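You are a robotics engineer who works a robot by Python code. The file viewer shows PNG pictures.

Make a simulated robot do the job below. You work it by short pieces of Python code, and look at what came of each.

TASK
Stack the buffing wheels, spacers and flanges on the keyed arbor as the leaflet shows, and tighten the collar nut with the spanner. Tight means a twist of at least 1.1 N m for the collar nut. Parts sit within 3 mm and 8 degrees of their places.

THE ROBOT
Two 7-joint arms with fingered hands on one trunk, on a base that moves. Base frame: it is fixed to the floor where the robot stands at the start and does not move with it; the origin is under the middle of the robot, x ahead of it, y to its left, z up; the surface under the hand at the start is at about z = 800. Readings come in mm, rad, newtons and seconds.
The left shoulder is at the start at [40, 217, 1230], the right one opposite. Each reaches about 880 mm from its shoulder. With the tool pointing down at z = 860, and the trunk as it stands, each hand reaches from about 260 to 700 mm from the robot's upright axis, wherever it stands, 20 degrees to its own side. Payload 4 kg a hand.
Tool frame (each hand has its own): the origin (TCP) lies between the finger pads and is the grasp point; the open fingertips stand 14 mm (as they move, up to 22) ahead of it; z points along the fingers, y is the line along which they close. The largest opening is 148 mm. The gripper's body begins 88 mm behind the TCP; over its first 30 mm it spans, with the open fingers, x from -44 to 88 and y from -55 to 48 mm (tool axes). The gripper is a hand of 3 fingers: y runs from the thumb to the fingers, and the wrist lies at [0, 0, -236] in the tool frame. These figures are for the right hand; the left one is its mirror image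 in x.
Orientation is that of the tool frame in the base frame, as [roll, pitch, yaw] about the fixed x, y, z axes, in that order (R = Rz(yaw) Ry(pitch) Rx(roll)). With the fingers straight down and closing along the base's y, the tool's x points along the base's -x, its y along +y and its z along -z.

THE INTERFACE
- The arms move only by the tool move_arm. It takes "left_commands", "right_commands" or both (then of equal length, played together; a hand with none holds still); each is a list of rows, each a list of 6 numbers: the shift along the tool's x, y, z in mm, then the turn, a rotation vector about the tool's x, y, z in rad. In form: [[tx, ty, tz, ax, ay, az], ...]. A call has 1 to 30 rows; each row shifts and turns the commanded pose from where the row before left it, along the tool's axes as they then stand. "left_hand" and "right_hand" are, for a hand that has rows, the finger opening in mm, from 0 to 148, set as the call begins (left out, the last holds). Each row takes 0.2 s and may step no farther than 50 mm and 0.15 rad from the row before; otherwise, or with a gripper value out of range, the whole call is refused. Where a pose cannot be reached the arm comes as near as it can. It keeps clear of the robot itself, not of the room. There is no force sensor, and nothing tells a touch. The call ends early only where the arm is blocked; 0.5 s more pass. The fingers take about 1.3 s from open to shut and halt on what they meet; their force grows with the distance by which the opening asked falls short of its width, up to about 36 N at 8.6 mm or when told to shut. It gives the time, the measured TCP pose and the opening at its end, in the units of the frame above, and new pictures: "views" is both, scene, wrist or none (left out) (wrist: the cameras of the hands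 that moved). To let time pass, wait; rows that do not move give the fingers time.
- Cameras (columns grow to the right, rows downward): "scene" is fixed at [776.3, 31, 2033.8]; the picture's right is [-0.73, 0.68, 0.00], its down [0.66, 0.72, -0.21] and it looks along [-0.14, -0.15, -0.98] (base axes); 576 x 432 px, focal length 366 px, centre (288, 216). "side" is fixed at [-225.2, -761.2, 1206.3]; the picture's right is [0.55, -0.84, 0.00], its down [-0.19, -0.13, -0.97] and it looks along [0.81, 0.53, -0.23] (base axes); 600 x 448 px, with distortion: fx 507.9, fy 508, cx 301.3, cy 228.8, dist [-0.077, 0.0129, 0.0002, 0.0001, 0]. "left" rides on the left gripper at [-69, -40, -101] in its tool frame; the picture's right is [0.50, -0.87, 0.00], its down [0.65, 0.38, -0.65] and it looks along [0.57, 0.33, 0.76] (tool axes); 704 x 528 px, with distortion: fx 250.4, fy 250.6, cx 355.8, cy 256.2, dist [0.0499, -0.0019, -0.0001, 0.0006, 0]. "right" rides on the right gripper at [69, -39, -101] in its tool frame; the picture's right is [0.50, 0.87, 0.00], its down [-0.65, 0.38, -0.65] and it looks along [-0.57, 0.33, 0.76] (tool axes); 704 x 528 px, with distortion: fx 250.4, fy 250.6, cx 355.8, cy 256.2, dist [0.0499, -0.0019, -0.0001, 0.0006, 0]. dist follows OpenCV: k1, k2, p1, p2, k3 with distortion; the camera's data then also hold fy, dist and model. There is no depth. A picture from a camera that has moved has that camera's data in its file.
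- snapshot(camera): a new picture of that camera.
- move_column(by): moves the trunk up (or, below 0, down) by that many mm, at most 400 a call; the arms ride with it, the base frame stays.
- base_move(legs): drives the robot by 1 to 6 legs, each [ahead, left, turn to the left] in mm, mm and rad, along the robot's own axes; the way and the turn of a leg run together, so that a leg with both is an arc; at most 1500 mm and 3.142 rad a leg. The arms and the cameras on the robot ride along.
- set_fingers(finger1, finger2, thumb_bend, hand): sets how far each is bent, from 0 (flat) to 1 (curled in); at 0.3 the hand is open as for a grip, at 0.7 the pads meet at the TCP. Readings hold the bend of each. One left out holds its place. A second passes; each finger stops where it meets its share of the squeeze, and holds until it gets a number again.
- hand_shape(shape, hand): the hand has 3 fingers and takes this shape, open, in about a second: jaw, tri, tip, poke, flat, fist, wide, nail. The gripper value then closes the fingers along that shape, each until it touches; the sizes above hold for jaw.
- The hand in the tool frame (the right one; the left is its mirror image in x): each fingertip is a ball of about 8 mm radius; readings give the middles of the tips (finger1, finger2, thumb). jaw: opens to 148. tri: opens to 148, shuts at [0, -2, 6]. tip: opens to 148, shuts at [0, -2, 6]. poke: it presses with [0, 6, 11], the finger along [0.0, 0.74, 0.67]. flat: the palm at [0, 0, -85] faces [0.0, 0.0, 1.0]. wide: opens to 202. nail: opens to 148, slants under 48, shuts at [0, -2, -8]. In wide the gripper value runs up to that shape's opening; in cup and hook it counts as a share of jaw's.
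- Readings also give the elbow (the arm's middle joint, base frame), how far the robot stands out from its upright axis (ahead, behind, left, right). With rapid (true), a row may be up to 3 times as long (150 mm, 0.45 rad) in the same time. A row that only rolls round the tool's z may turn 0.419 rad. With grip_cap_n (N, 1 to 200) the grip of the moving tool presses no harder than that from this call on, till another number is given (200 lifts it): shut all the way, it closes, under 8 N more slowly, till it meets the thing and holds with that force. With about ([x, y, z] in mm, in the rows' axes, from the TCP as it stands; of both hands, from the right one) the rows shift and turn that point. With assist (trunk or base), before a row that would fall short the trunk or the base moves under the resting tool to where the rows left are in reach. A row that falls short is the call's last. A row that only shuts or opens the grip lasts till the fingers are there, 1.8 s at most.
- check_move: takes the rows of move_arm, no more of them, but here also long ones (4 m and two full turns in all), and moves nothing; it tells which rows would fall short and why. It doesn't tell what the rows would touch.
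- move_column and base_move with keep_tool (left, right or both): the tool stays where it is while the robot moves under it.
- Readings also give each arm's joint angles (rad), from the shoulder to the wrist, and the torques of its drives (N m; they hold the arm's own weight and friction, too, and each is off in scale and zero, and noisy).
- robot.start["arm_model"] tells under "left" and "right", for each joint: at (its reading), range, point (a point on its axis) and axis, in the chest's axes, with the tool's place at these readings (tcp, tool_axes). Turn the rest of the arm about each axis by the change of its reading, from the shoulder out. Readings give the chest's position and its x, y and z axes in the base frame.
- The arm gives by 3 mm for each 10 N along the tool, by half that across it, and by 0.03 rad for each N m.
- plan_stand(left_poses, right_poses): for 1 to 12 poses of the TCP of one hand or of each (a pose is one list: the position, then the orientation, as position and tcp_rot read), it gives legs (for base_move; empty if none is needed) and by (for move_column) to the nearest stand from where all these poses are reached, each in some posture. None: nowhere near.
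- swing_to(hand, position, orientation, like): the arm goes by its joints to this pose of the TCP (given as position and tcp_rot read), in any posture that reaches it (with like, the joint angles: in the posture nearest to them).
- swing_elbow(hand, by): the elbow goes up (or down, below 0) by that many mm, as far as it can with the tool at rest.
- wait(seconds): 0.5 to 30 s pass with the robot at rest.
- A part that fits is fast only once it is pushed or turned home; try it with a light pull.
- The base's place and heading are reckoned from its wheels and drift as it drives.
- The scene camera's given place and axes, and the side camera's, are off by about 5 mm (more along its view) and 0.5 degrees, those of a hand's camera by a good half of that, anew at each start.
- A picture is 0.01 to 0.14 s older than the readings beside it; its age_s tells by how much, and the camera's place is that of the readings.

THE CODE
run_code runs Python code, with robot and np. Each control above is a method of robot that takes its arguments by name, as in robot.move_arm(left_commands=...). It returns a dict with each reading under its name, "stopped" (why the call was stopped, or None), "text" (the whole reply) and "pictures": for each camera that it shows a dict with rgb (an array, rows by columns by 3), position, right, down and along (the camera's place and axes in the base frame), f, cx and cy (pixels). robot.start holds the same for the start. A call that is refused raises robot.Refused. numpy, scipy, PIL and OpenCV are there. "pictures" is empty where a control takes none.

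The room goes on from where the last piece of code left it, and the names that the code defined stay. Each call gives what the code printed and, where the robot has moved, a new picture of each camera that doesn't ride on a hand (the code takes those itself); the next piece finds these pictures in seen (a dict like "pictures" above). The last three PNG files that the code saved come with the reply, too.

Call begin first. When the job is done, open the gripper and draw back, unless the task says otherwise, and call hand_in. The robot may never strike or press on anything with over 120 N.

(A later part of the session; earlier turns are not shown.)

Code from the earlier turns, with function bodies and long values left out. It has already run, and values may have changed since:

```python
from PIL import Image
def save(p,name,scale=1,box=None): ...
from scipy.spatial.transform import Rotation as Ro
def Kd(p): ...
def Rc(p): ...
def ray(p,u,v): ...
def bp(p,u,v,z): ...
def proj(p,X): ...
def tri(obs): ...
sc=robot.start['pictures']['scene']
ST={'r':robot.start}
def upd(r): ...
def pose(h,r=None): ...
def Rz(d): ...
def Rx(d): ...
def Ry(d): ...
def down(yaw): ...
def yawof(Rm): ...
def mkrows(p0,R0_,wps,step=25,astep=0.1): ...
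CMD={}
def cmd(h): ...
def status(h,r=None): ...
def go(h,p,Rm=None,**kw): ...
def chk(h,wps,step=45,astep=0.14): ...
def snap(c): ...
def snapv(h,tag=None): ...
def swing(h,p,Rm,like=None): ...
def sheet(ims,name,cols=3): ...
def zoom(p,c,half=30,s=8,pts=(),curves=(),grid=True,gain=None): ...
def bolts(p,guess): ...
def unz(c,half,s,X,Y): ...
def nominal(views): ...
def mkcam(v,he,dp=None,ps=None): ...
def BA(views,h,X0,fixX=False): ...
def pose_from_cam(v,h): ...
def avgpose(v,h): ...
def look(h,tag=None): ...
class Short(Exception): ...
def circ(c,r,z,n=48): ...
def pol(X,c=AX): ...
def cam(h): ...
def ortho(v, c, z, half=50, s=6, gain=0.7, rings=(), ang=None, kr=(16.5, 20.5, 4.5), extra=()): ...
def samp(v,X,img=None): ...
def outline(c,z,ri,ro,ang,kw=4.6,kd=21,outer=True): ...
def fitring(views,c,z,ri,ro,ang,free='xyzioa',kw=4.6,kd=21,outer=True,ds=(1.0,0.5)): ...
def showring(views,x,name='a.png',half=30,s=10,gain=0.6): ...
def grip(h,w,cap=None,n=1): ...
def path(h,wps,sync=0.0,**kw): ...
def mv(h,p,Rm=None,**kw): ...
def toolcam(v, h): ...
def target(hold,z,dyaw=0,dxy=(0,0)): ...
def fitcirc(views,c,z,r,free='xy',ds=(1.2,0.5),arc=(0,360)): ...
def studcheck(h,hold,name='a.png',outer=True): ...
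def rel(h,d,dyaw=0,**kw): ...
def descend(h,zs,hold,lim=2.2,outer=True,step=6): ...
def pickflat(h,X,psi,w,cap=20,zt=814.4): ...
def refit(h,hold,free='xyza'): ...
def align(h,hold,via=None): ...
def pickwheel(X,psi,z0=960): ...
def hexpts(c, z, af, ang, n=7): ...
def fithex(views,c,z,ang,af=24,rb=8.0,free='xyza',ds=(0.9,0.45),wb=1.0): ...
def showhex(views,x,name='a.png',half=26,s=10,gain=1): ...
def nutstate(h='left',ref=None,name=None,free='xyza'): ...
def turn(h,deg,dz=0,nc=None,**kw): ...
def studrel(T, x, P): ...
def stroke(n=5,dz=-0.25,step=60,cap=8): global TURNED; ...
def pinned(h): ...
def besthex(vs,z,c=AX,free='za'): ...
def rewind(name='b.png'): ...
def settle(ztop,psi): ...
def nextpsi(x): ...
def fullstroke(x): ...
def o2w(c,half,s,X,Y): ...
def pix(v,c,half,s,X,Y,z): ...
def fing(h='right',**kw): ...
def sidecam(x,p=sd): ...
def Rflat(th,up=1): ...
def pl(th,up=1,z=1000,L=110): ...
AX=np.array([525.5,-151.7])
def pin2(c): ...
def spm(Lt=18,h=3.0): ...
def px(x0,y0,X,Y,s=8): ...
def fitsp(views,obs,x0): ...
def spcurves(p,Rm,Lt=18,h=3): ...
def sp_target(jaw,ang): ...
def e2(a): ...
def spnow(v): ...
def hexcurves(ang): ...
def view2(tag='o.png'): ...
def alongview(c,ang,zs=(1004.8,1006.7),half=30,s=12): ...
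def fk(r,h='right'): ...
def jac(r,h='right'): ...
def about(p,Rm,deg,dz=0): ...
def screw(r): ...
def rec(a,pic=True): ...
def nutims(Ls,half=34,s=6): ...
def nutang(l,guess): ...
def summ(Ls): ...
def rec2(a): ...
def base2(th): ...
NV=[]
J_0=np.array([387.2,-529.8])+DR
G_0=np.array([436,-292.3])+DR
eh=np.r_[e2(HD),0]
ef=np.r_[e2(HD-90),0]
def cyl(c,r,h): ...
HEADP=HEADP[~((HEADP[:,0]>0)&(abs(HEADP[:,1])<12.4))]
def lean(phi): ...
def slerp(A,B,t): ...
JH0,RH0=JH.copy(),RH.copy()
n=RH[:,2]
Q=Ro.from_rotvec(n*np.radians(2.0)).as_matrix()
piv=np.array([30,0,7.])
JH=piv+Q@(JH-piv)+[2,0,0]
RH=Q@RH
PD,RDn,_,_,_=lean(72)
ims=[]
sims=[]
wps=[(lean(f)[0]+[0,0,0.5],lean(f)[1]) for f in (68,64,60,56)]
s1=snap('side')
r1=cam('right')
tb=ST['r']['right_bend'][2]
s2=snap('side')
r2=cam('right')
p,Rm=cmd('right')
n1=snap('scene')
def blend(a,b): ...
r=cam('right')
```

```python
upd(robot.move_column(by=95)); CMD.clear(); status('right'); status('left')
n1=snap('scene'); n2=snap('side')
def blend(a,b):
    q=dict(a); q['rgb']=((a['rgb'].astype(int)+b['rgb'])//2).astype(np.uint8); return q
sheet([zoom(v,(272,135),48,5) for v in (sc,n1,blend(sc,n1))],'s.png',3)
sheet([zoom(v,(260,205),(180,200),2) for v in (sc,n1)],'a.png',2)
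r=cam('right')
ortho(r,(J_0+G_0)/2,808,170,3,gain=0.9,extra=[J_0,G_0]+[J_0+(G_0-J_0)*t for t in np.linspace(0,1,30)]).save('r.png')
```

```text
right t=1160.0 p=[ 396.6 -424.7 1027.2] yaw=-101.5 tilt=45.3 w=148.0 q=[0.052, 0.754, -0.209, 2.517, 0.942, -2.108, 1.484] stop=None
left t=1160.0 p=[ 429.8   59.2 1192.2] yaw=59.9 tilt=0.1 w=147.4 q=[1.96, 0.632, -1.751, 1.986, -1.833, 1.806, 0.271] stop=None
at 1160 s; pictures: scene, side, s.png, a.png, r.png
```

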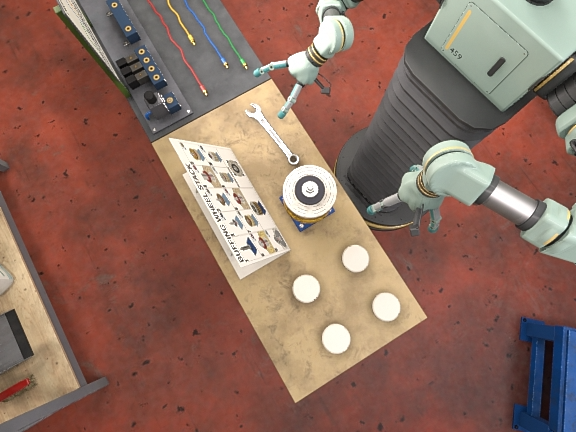

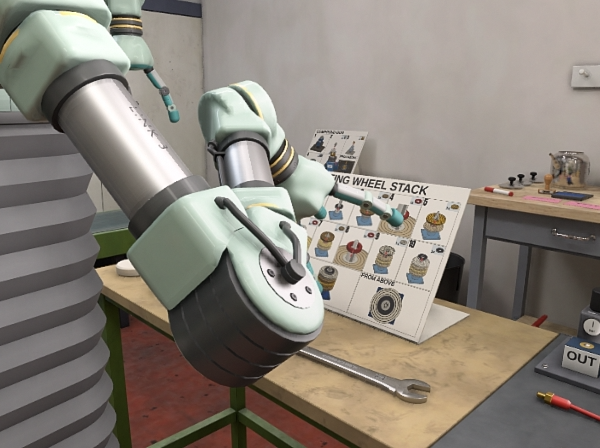

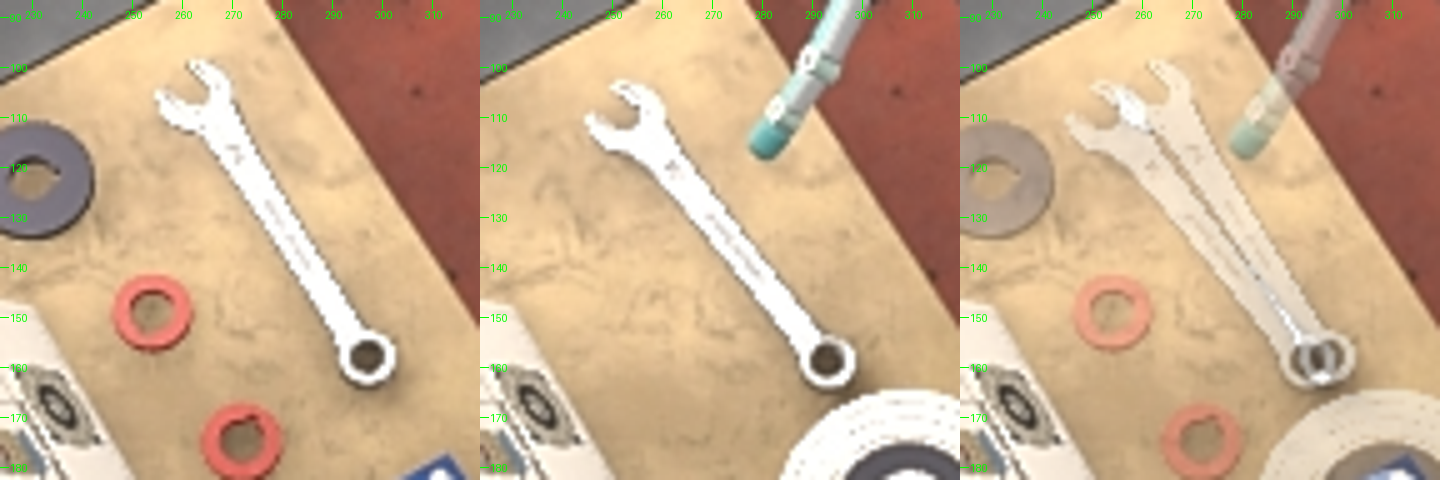

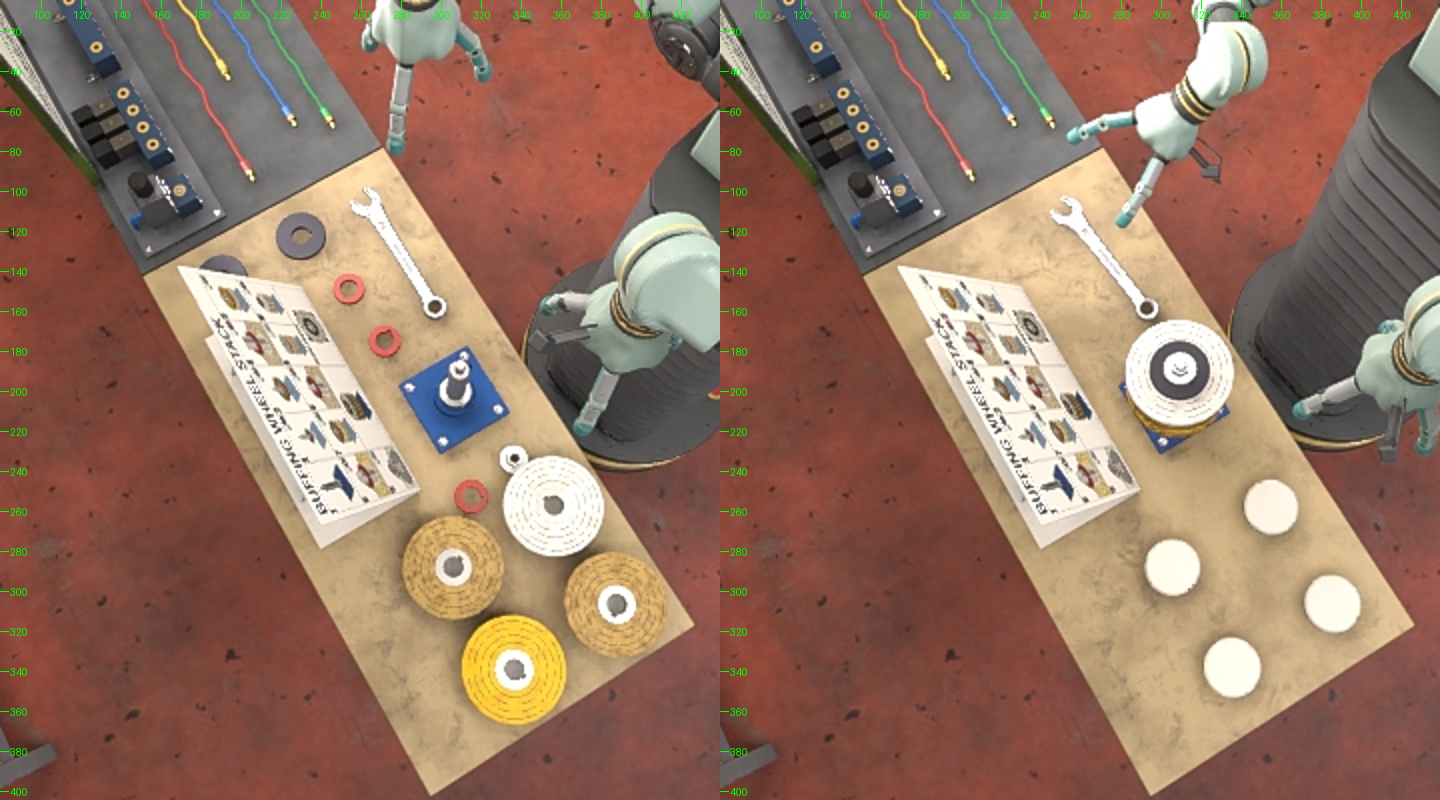

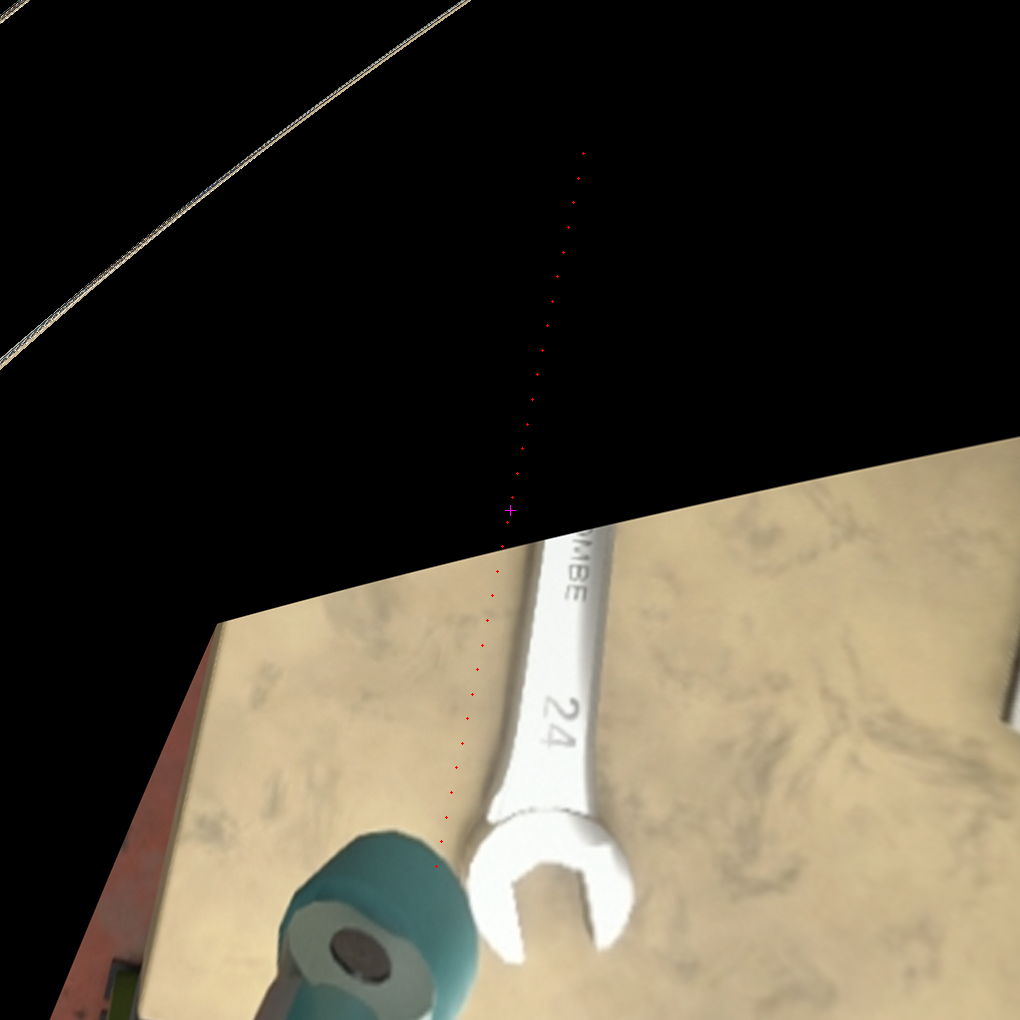

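```python
G0=np.r_[(J_0+G_0)/2,0]-8*eh
Rn=Ro.from_rotvec(np.cross([0,0,1.],ef)*np.radians(-15)).as_matrix()@down(258.4); print(Rn)
upd(robot.move_arm(right_commands=[[0]*6]*5,right_hand=70)); CMD.clear()
upd(robot.move_column(by=-60)); CMD.clear()
tips=np.array(ST['r']['right_fingertips']); off=tips@Rn.T; print(tips,off, off@ef)
zt=799.3+8+2.5-off[:,2].min(); print(zt)
fo=(off[:2]@ef).mean()
Ps=G0+(26+11+8+14-fo)*ef+[0,0,zt]; Pe=G0+(11+7.5-fo)*ef+[0,0,zt]
print(Ps,Pe,'thumb at start rel. handle',(Ps+off[2]-G0)@ef-26)
print(chk('right',[(Ps+[0,0,90],Rn),(Ps,Rn),(Pe,Rn),(Pe+5*ef+[0,0,90],Rn)]))
```

```text
[[ 0.2   0.95  0.25]
 [ 0.98 -0.19 -0.05]
 [ 0.    0.26 -0.97]]
[[ 36.4  21.3   6.2]
 [-37.   20.1   6.2]
 [ -0.4 -43.    6.6]] [[ 29.05  31.2   -0.48]
 [ 13.15 -40.47  -0.79]
 [-39.09   7.62 -17.5 ]] [ 22.18  21.02 -39.83]
827.3043293929162
[ 447.38 -427.56  827.3 ] [ 407.71 -419.41  827.3 ] thumb at start rel. handle -28.42594751657262
every row is in reach
right fingertips at the last pose, as now bent (base frame): [[441.0, -388.0, 916.0], [427.0, -461.0, 916.0], [373.0, -412.0, 900.0]]
at 1165 s; pictures: scene, side
```

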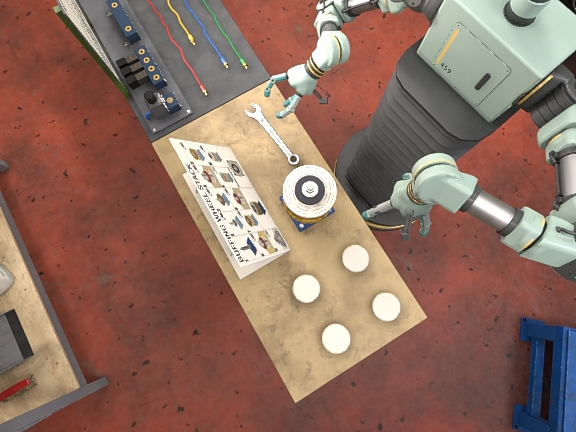

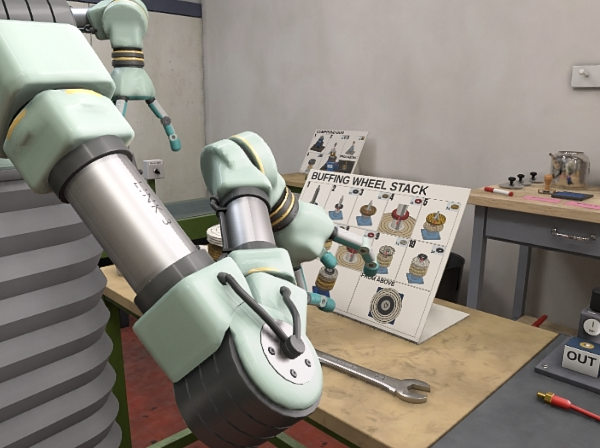

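```python
Rn=down(258.4); off=tips@Rn.T
zt=799.6+8+2.0-off[:,2].min(); fo=(off[:2]@ef).mean()
Ps=G0+(26+11+8+14-fo)*ef+[0,0,zt]; Pe=G0+(11+7.5-fo)*ef+[0,0,zt]
print(Ps,Pe,'thumb at start rel. handle',(Ps+off[2]-G0)@ef-26)
print(chk('right',[(Ps+[0,0,90],Rn),(Ps,Rn),(Pe,Rn),(Pe+5*ef+[0,0,90],Rn)]))
```

```text
[ 448.26 -427.74  816.2 ] [ 408.59 -419.59  816.2 ] thumb at start rel. handle -30.699999999999992
every row is in reach
right fingertips at the last pose, as now bent (base frame): [[441.0, -388.0, 900.0], [427.0, -460.0, 900.0], [371.0, -412.0, 900.0]]
at 1165 s; pictures: scene, side
```

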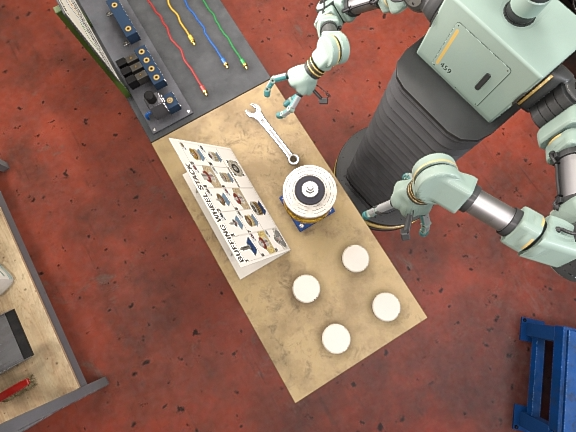

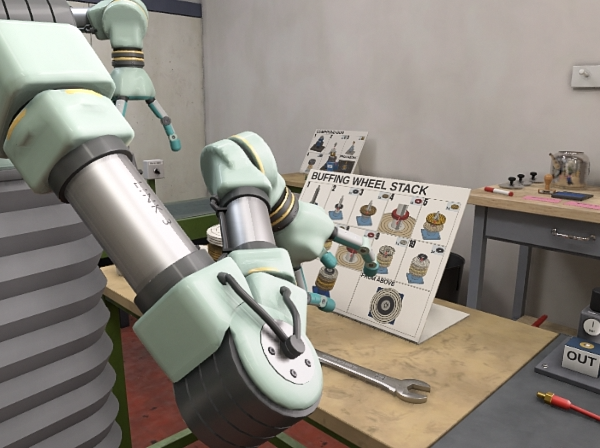

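```python
path('right',[(Ps+[0,0,90],Rn)],step=15,astep=0.06,sync=.4)
path('right',[(Ps+[0,0,15],Rn)],step=10,sync=.4,quiet=True)
path('right',[(Ps,Rn)],step=3)
print(ST['r']['right_fingertips'],ST['r']['right_joint torques'])
r=cam('right'); s=snap('side')
sheet([Image.fromarray(r['rgb']),zoom(s,(375,360),(70,52),5)],'s.png',2)
```

```text
right t=1167.8 p=[ 448.  -426.9  907.2] yaw=-101.3 tilt=0.1 w=68.4 q=[0.665, 0.761, -0.553, 1.745, 1.93, -2.45, 1.648] stop=None
   err [-0.26  0.84  1.  ] [ 0.09 -0.11  0.27]
right t=1171.3 p=[ 448.8 -427.7  816.4] yaw=-101.3 tilt=0.3 w=68.4 q=[0.482, 0.618, -0.421, 1.593, 1.548, -2.25, 1.321] stop=None
   err [0.54 0.04 0.2 ] [-0.05 -0.26  0.27]
[[36.4, 21.3, 6.2], [-37.0, 20.1, 6.2], [-0.4, -43.0, 6.6]] [14.28, 8.01, 3.74, 4.49, -0.17, 0.18, -0.05]
at 1172 s; pictures: scene, side, s.png
```

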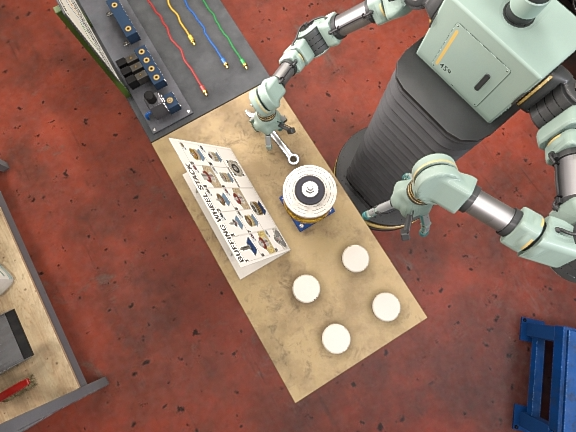

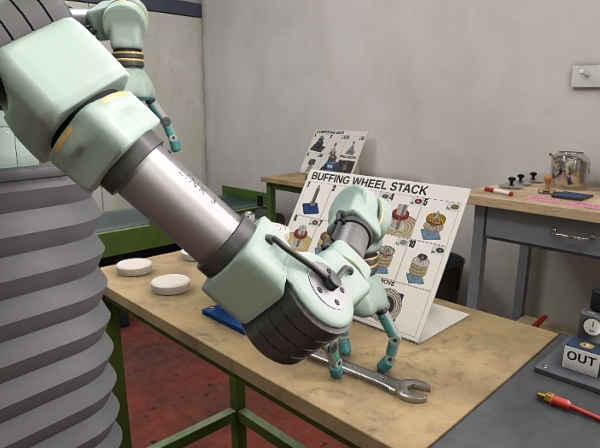

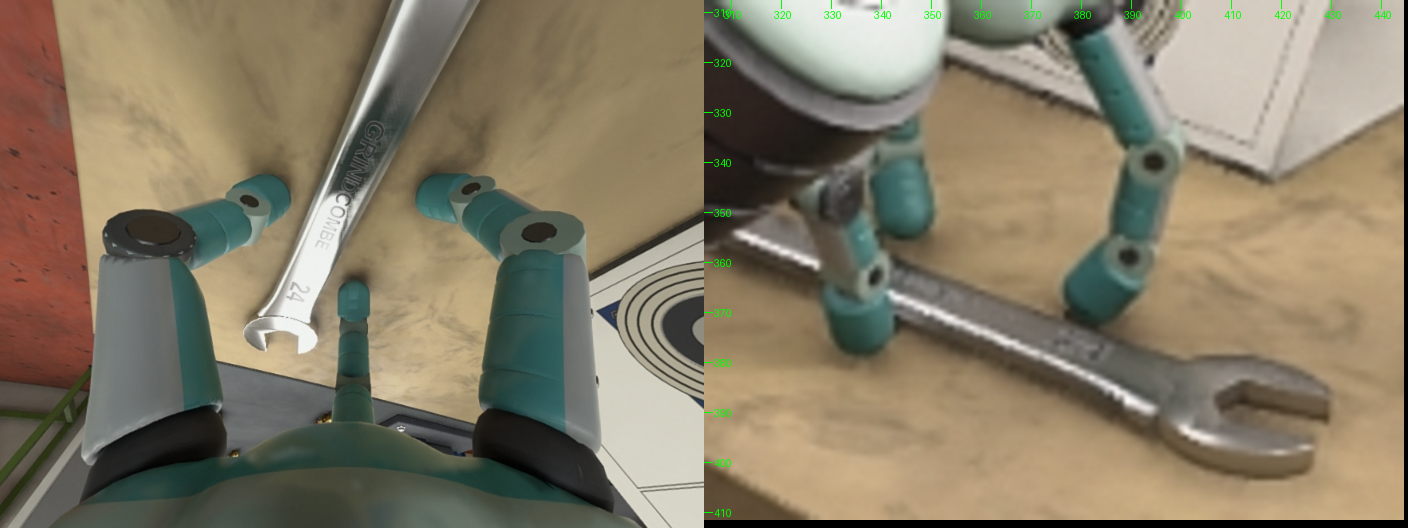

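```python
path('right',[(Pe,Rn)],step=3)
print(ST['r']['right_fingertips'],ST['r']['right_joint torques'])
r=cam('right')
path('right',[(Pe+7*ef+[0,0,2],Rn),(Pe+10*ef+[0,0,20],Rn)],step=4,quiet=True)
path('right',[(Pe+20*ef+[0,0,110],Rn)],step=15,hand=120,sync=.4)
upd(robot.move_column(by=60)); CMD.clear()
n1=snap('scene'); r2=cam('right')
sheet([zoom(v,(272,135),48,5) for v in (sc,n1,blend(sc,n1))],'s.png',3)
ortho(r2,(J_0+G_0)/2,808,170,3,gain=0.9,extra=[J_0,G_0]+[J_0+(G_0-J_0)*t for t in np.linspace(0,1,30)]).save('r.png')
```

```text
right t=1175.1 p=[ 409.9 -420.4  814.4] yaw=-101.3 tilt=0.4 w=69.2 q=[0.382, 0.677, -0.419, 1.758, 1.59, -2.26, 1.421] stop=None
   err [ 1.31 -0.81 -1.8 ] [ 0.04 -0.39  0.27]
[[36.2, 22.4, 5.7], [-36.9, 21.0, 6.3], [-0.4, -43.0, 6.6]] [11.75, 9.16, 3.19, 4.31, 0.11, 0.12, 0.03]
right t=1179.5 p=[ 426.6 -423.6  926.1] yaw=-101.3 tilt=0.3 w=118.6 q=[0.682, 0.84, -0.597, 1.861, 2.028, -2.454, 1.752] stop=None
   err [-1.58  0.02 -0.1 ] [-0.05 -0.26  0.27]
at 1181 s; pictures: scene, side, s.png, r.png
```

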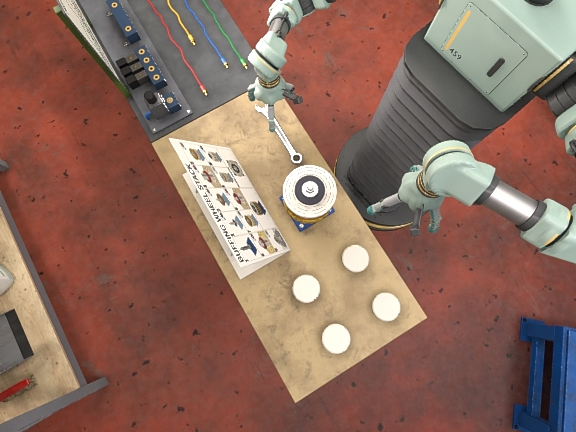

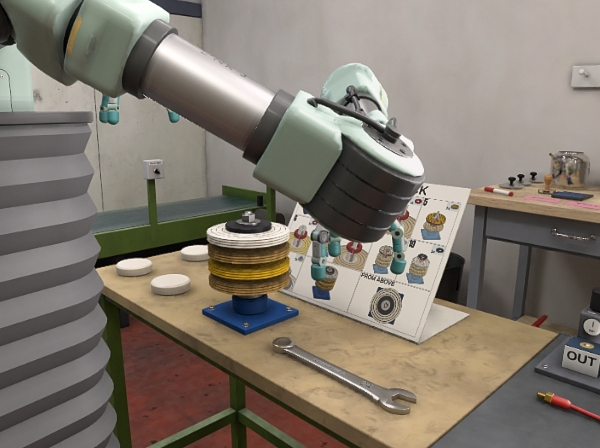

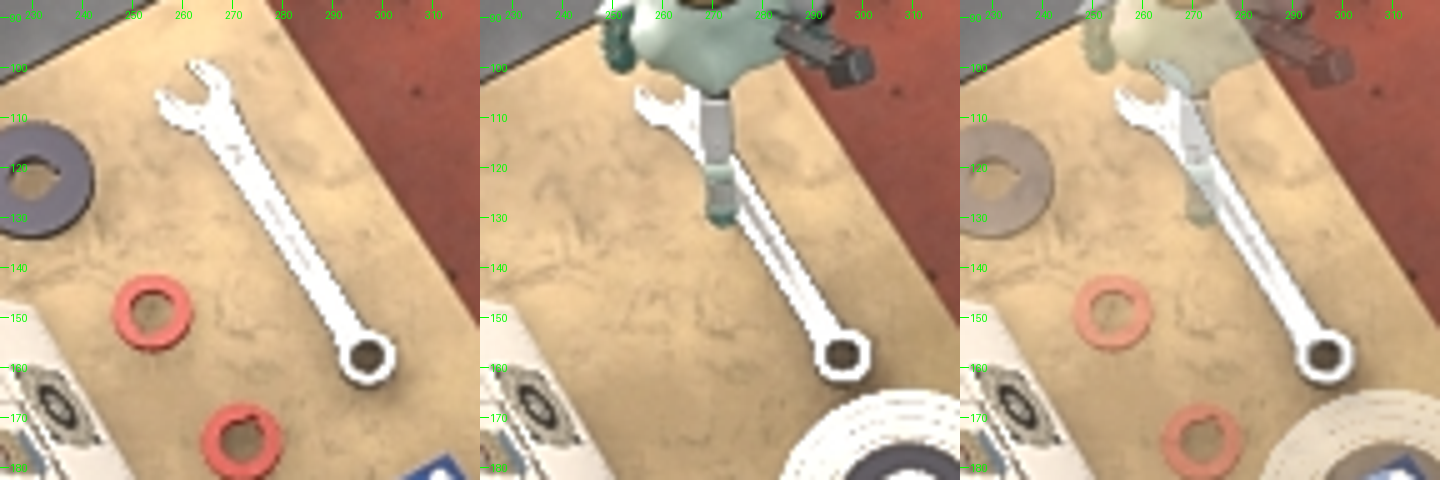

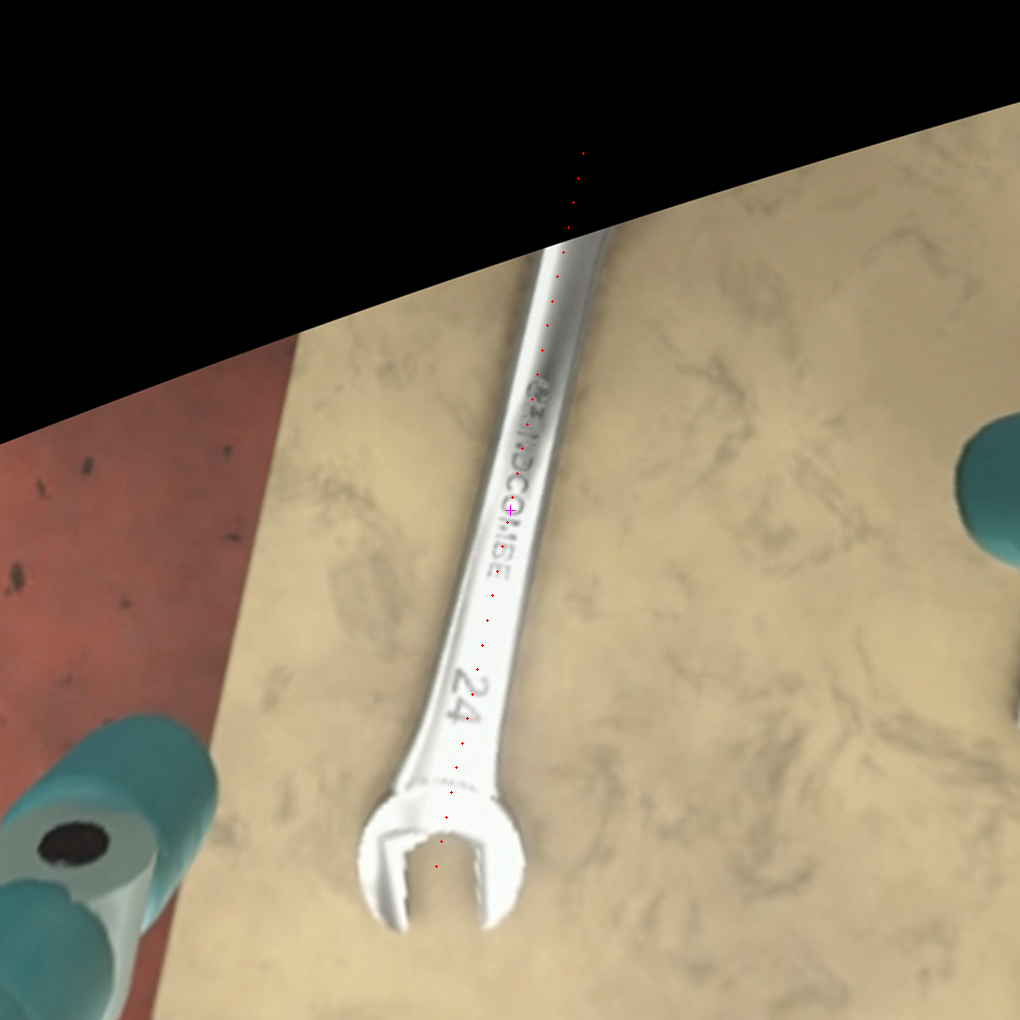

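```python
p,Rm=cmd('right'); 
w=[(np.array([430,-440,1030.]),Ro.from_rotvec(np.cross([0,0,1.],ef)*np.radians(-15)).as_matrix()@Rm)]
t=chk('right',w); print(t)
if t.startswith('every'): path('right',w,step=15,hand=148)
w=[(np.r_[AX+10*e2(30),1120],down(60)),(np.r_[AX+10*e2(30),1056],down(60))]
t=chk('left',w); print(t)
FV=[]
if t.startswith('every'):
    path('left',w,step=20,sync=.4); FV.append(pin2(cam('left')))
    mv('left',np.r_[AX+10*e2(90),1056],down(120),quiet=True); FV.append(pin2(cam('left')))
    hx3=besthex(FV,1006.7,c=AX,free='za'); print(hx3)
    P,N=hexpts(hx3[:2],hx3[2],24,hx3[3])
    sheet([ortho(v,AX,hx3[2],30,8,extra=P) for v in FV+NV[1:2]],'o.png',3)
    mv('left',np.r_[AX+10*e2(90),1120],down(100),quiet=True)
    mv('left',np.array([420,110,1170.]),down(60))
upd(robot.wait(seconds=1))
s=snap('side'); zoom(s,(250,270),(65,70),7,grid=False).save('s.png')
```

```text
every row is in reach
right fingertips at the last pose, as now bent (base frame): [[475.0, -388.0, 1033.0], [451.0, -504.0, 1034.0], [367.0, -427.0, 1008.0]]
right t=1182.8 p=[ 429.6 -439.6 1031.2] yaw=-101.3 tilt=14.9 w=147.7 q=[0.574, 0.908, -0.429, 2.096, 1.859, -2.379, 1.724] stop=None
   err [-0.4  0.4  1.2] [-0.27  0.22 -0.09]
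every row is in reach
left fingertips at the last pose, as now bent (base frame): [[532.0, -65.0, 1051.0], [461.0, -188.0, 1052.0], [603.0, -187.0, 1052.0]]
left t=1186.8 p=[ 533.6 -147.1 1058.9] yaw=60.3 tilt=0.1 w=147.4 q=[1.646, -0.005, -1.824, 1.18, -1.892, 1.632, 0.201] stop=None
   err [-0.56 -0.4   2.9 ] [0.1  0.05 0.31]
[ 525.5  -151.7  1006.49   15.32   24.      8.  ]
left t=1195.7 p=[ 418.1  109.4 1171.3] yaw=60.2 tilt=0.1 w=147.4 q=[1.96, 0.778, -1.801, 2.08, -1.866, 1.782, 0.232] stop=None
   err [-1.9 -0.6  1.3] [0.07 0.   0.19]
at 1197 s; pictures: scene, side, o.png, s.png
```

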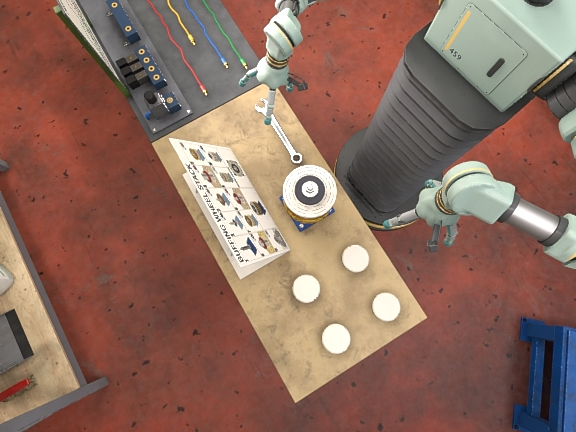

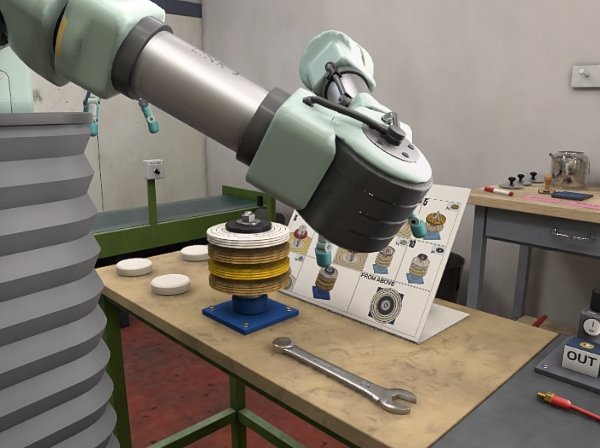

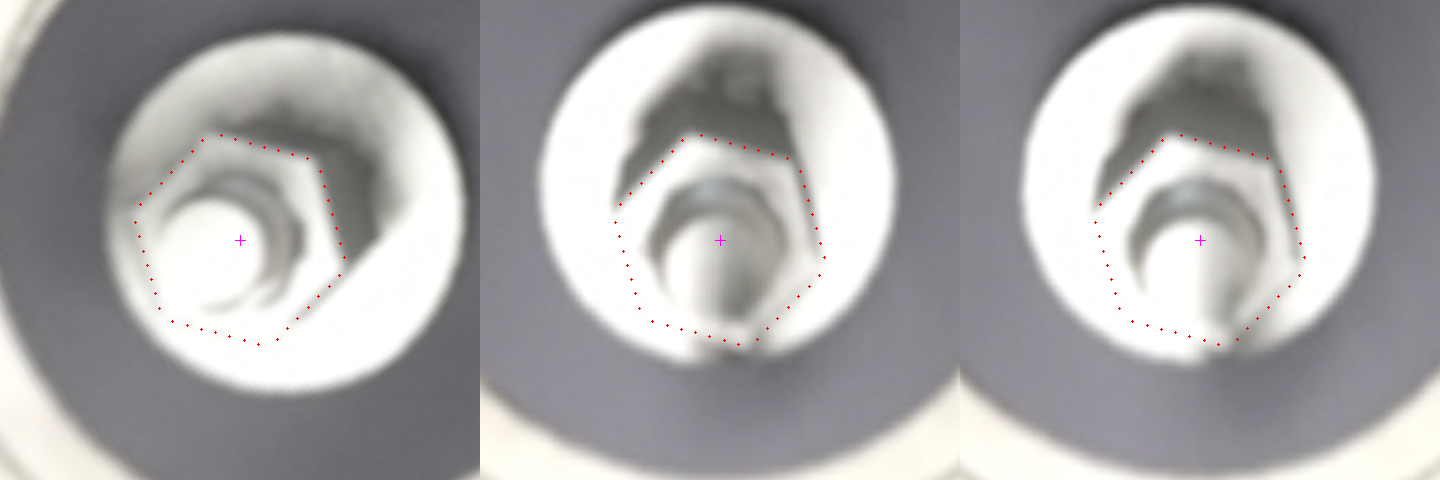

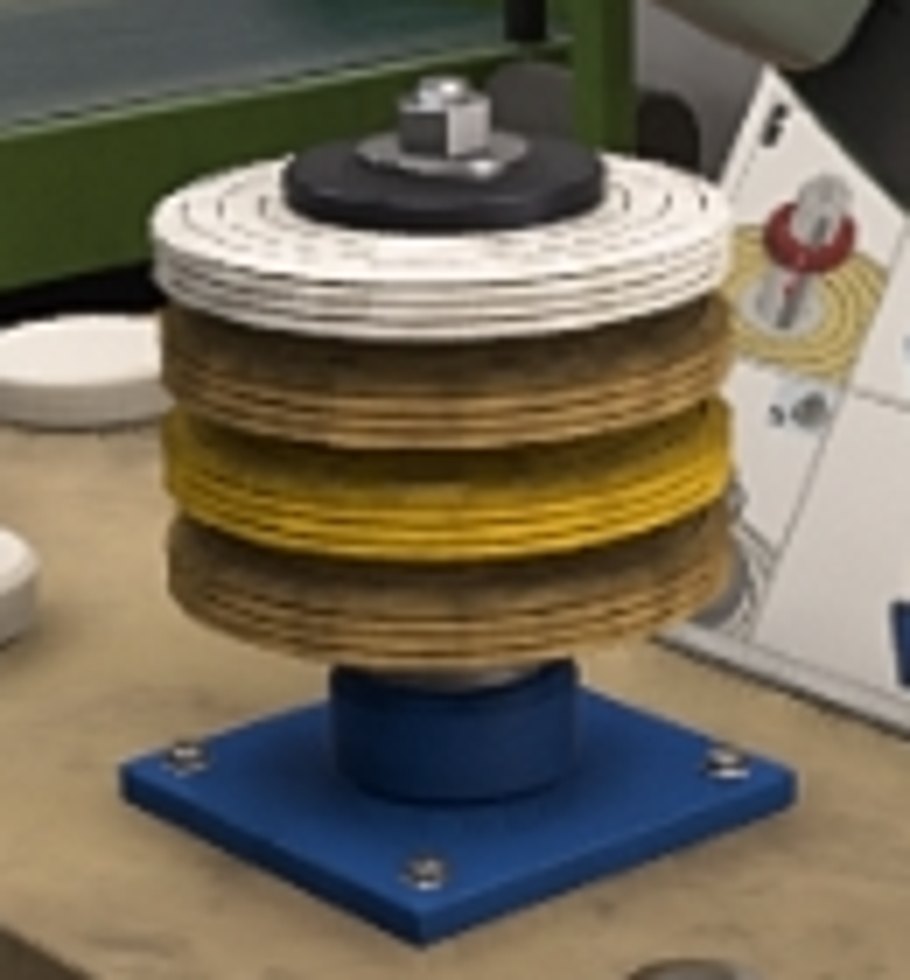

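Request:
hand_in()

```text
Handed in.
```

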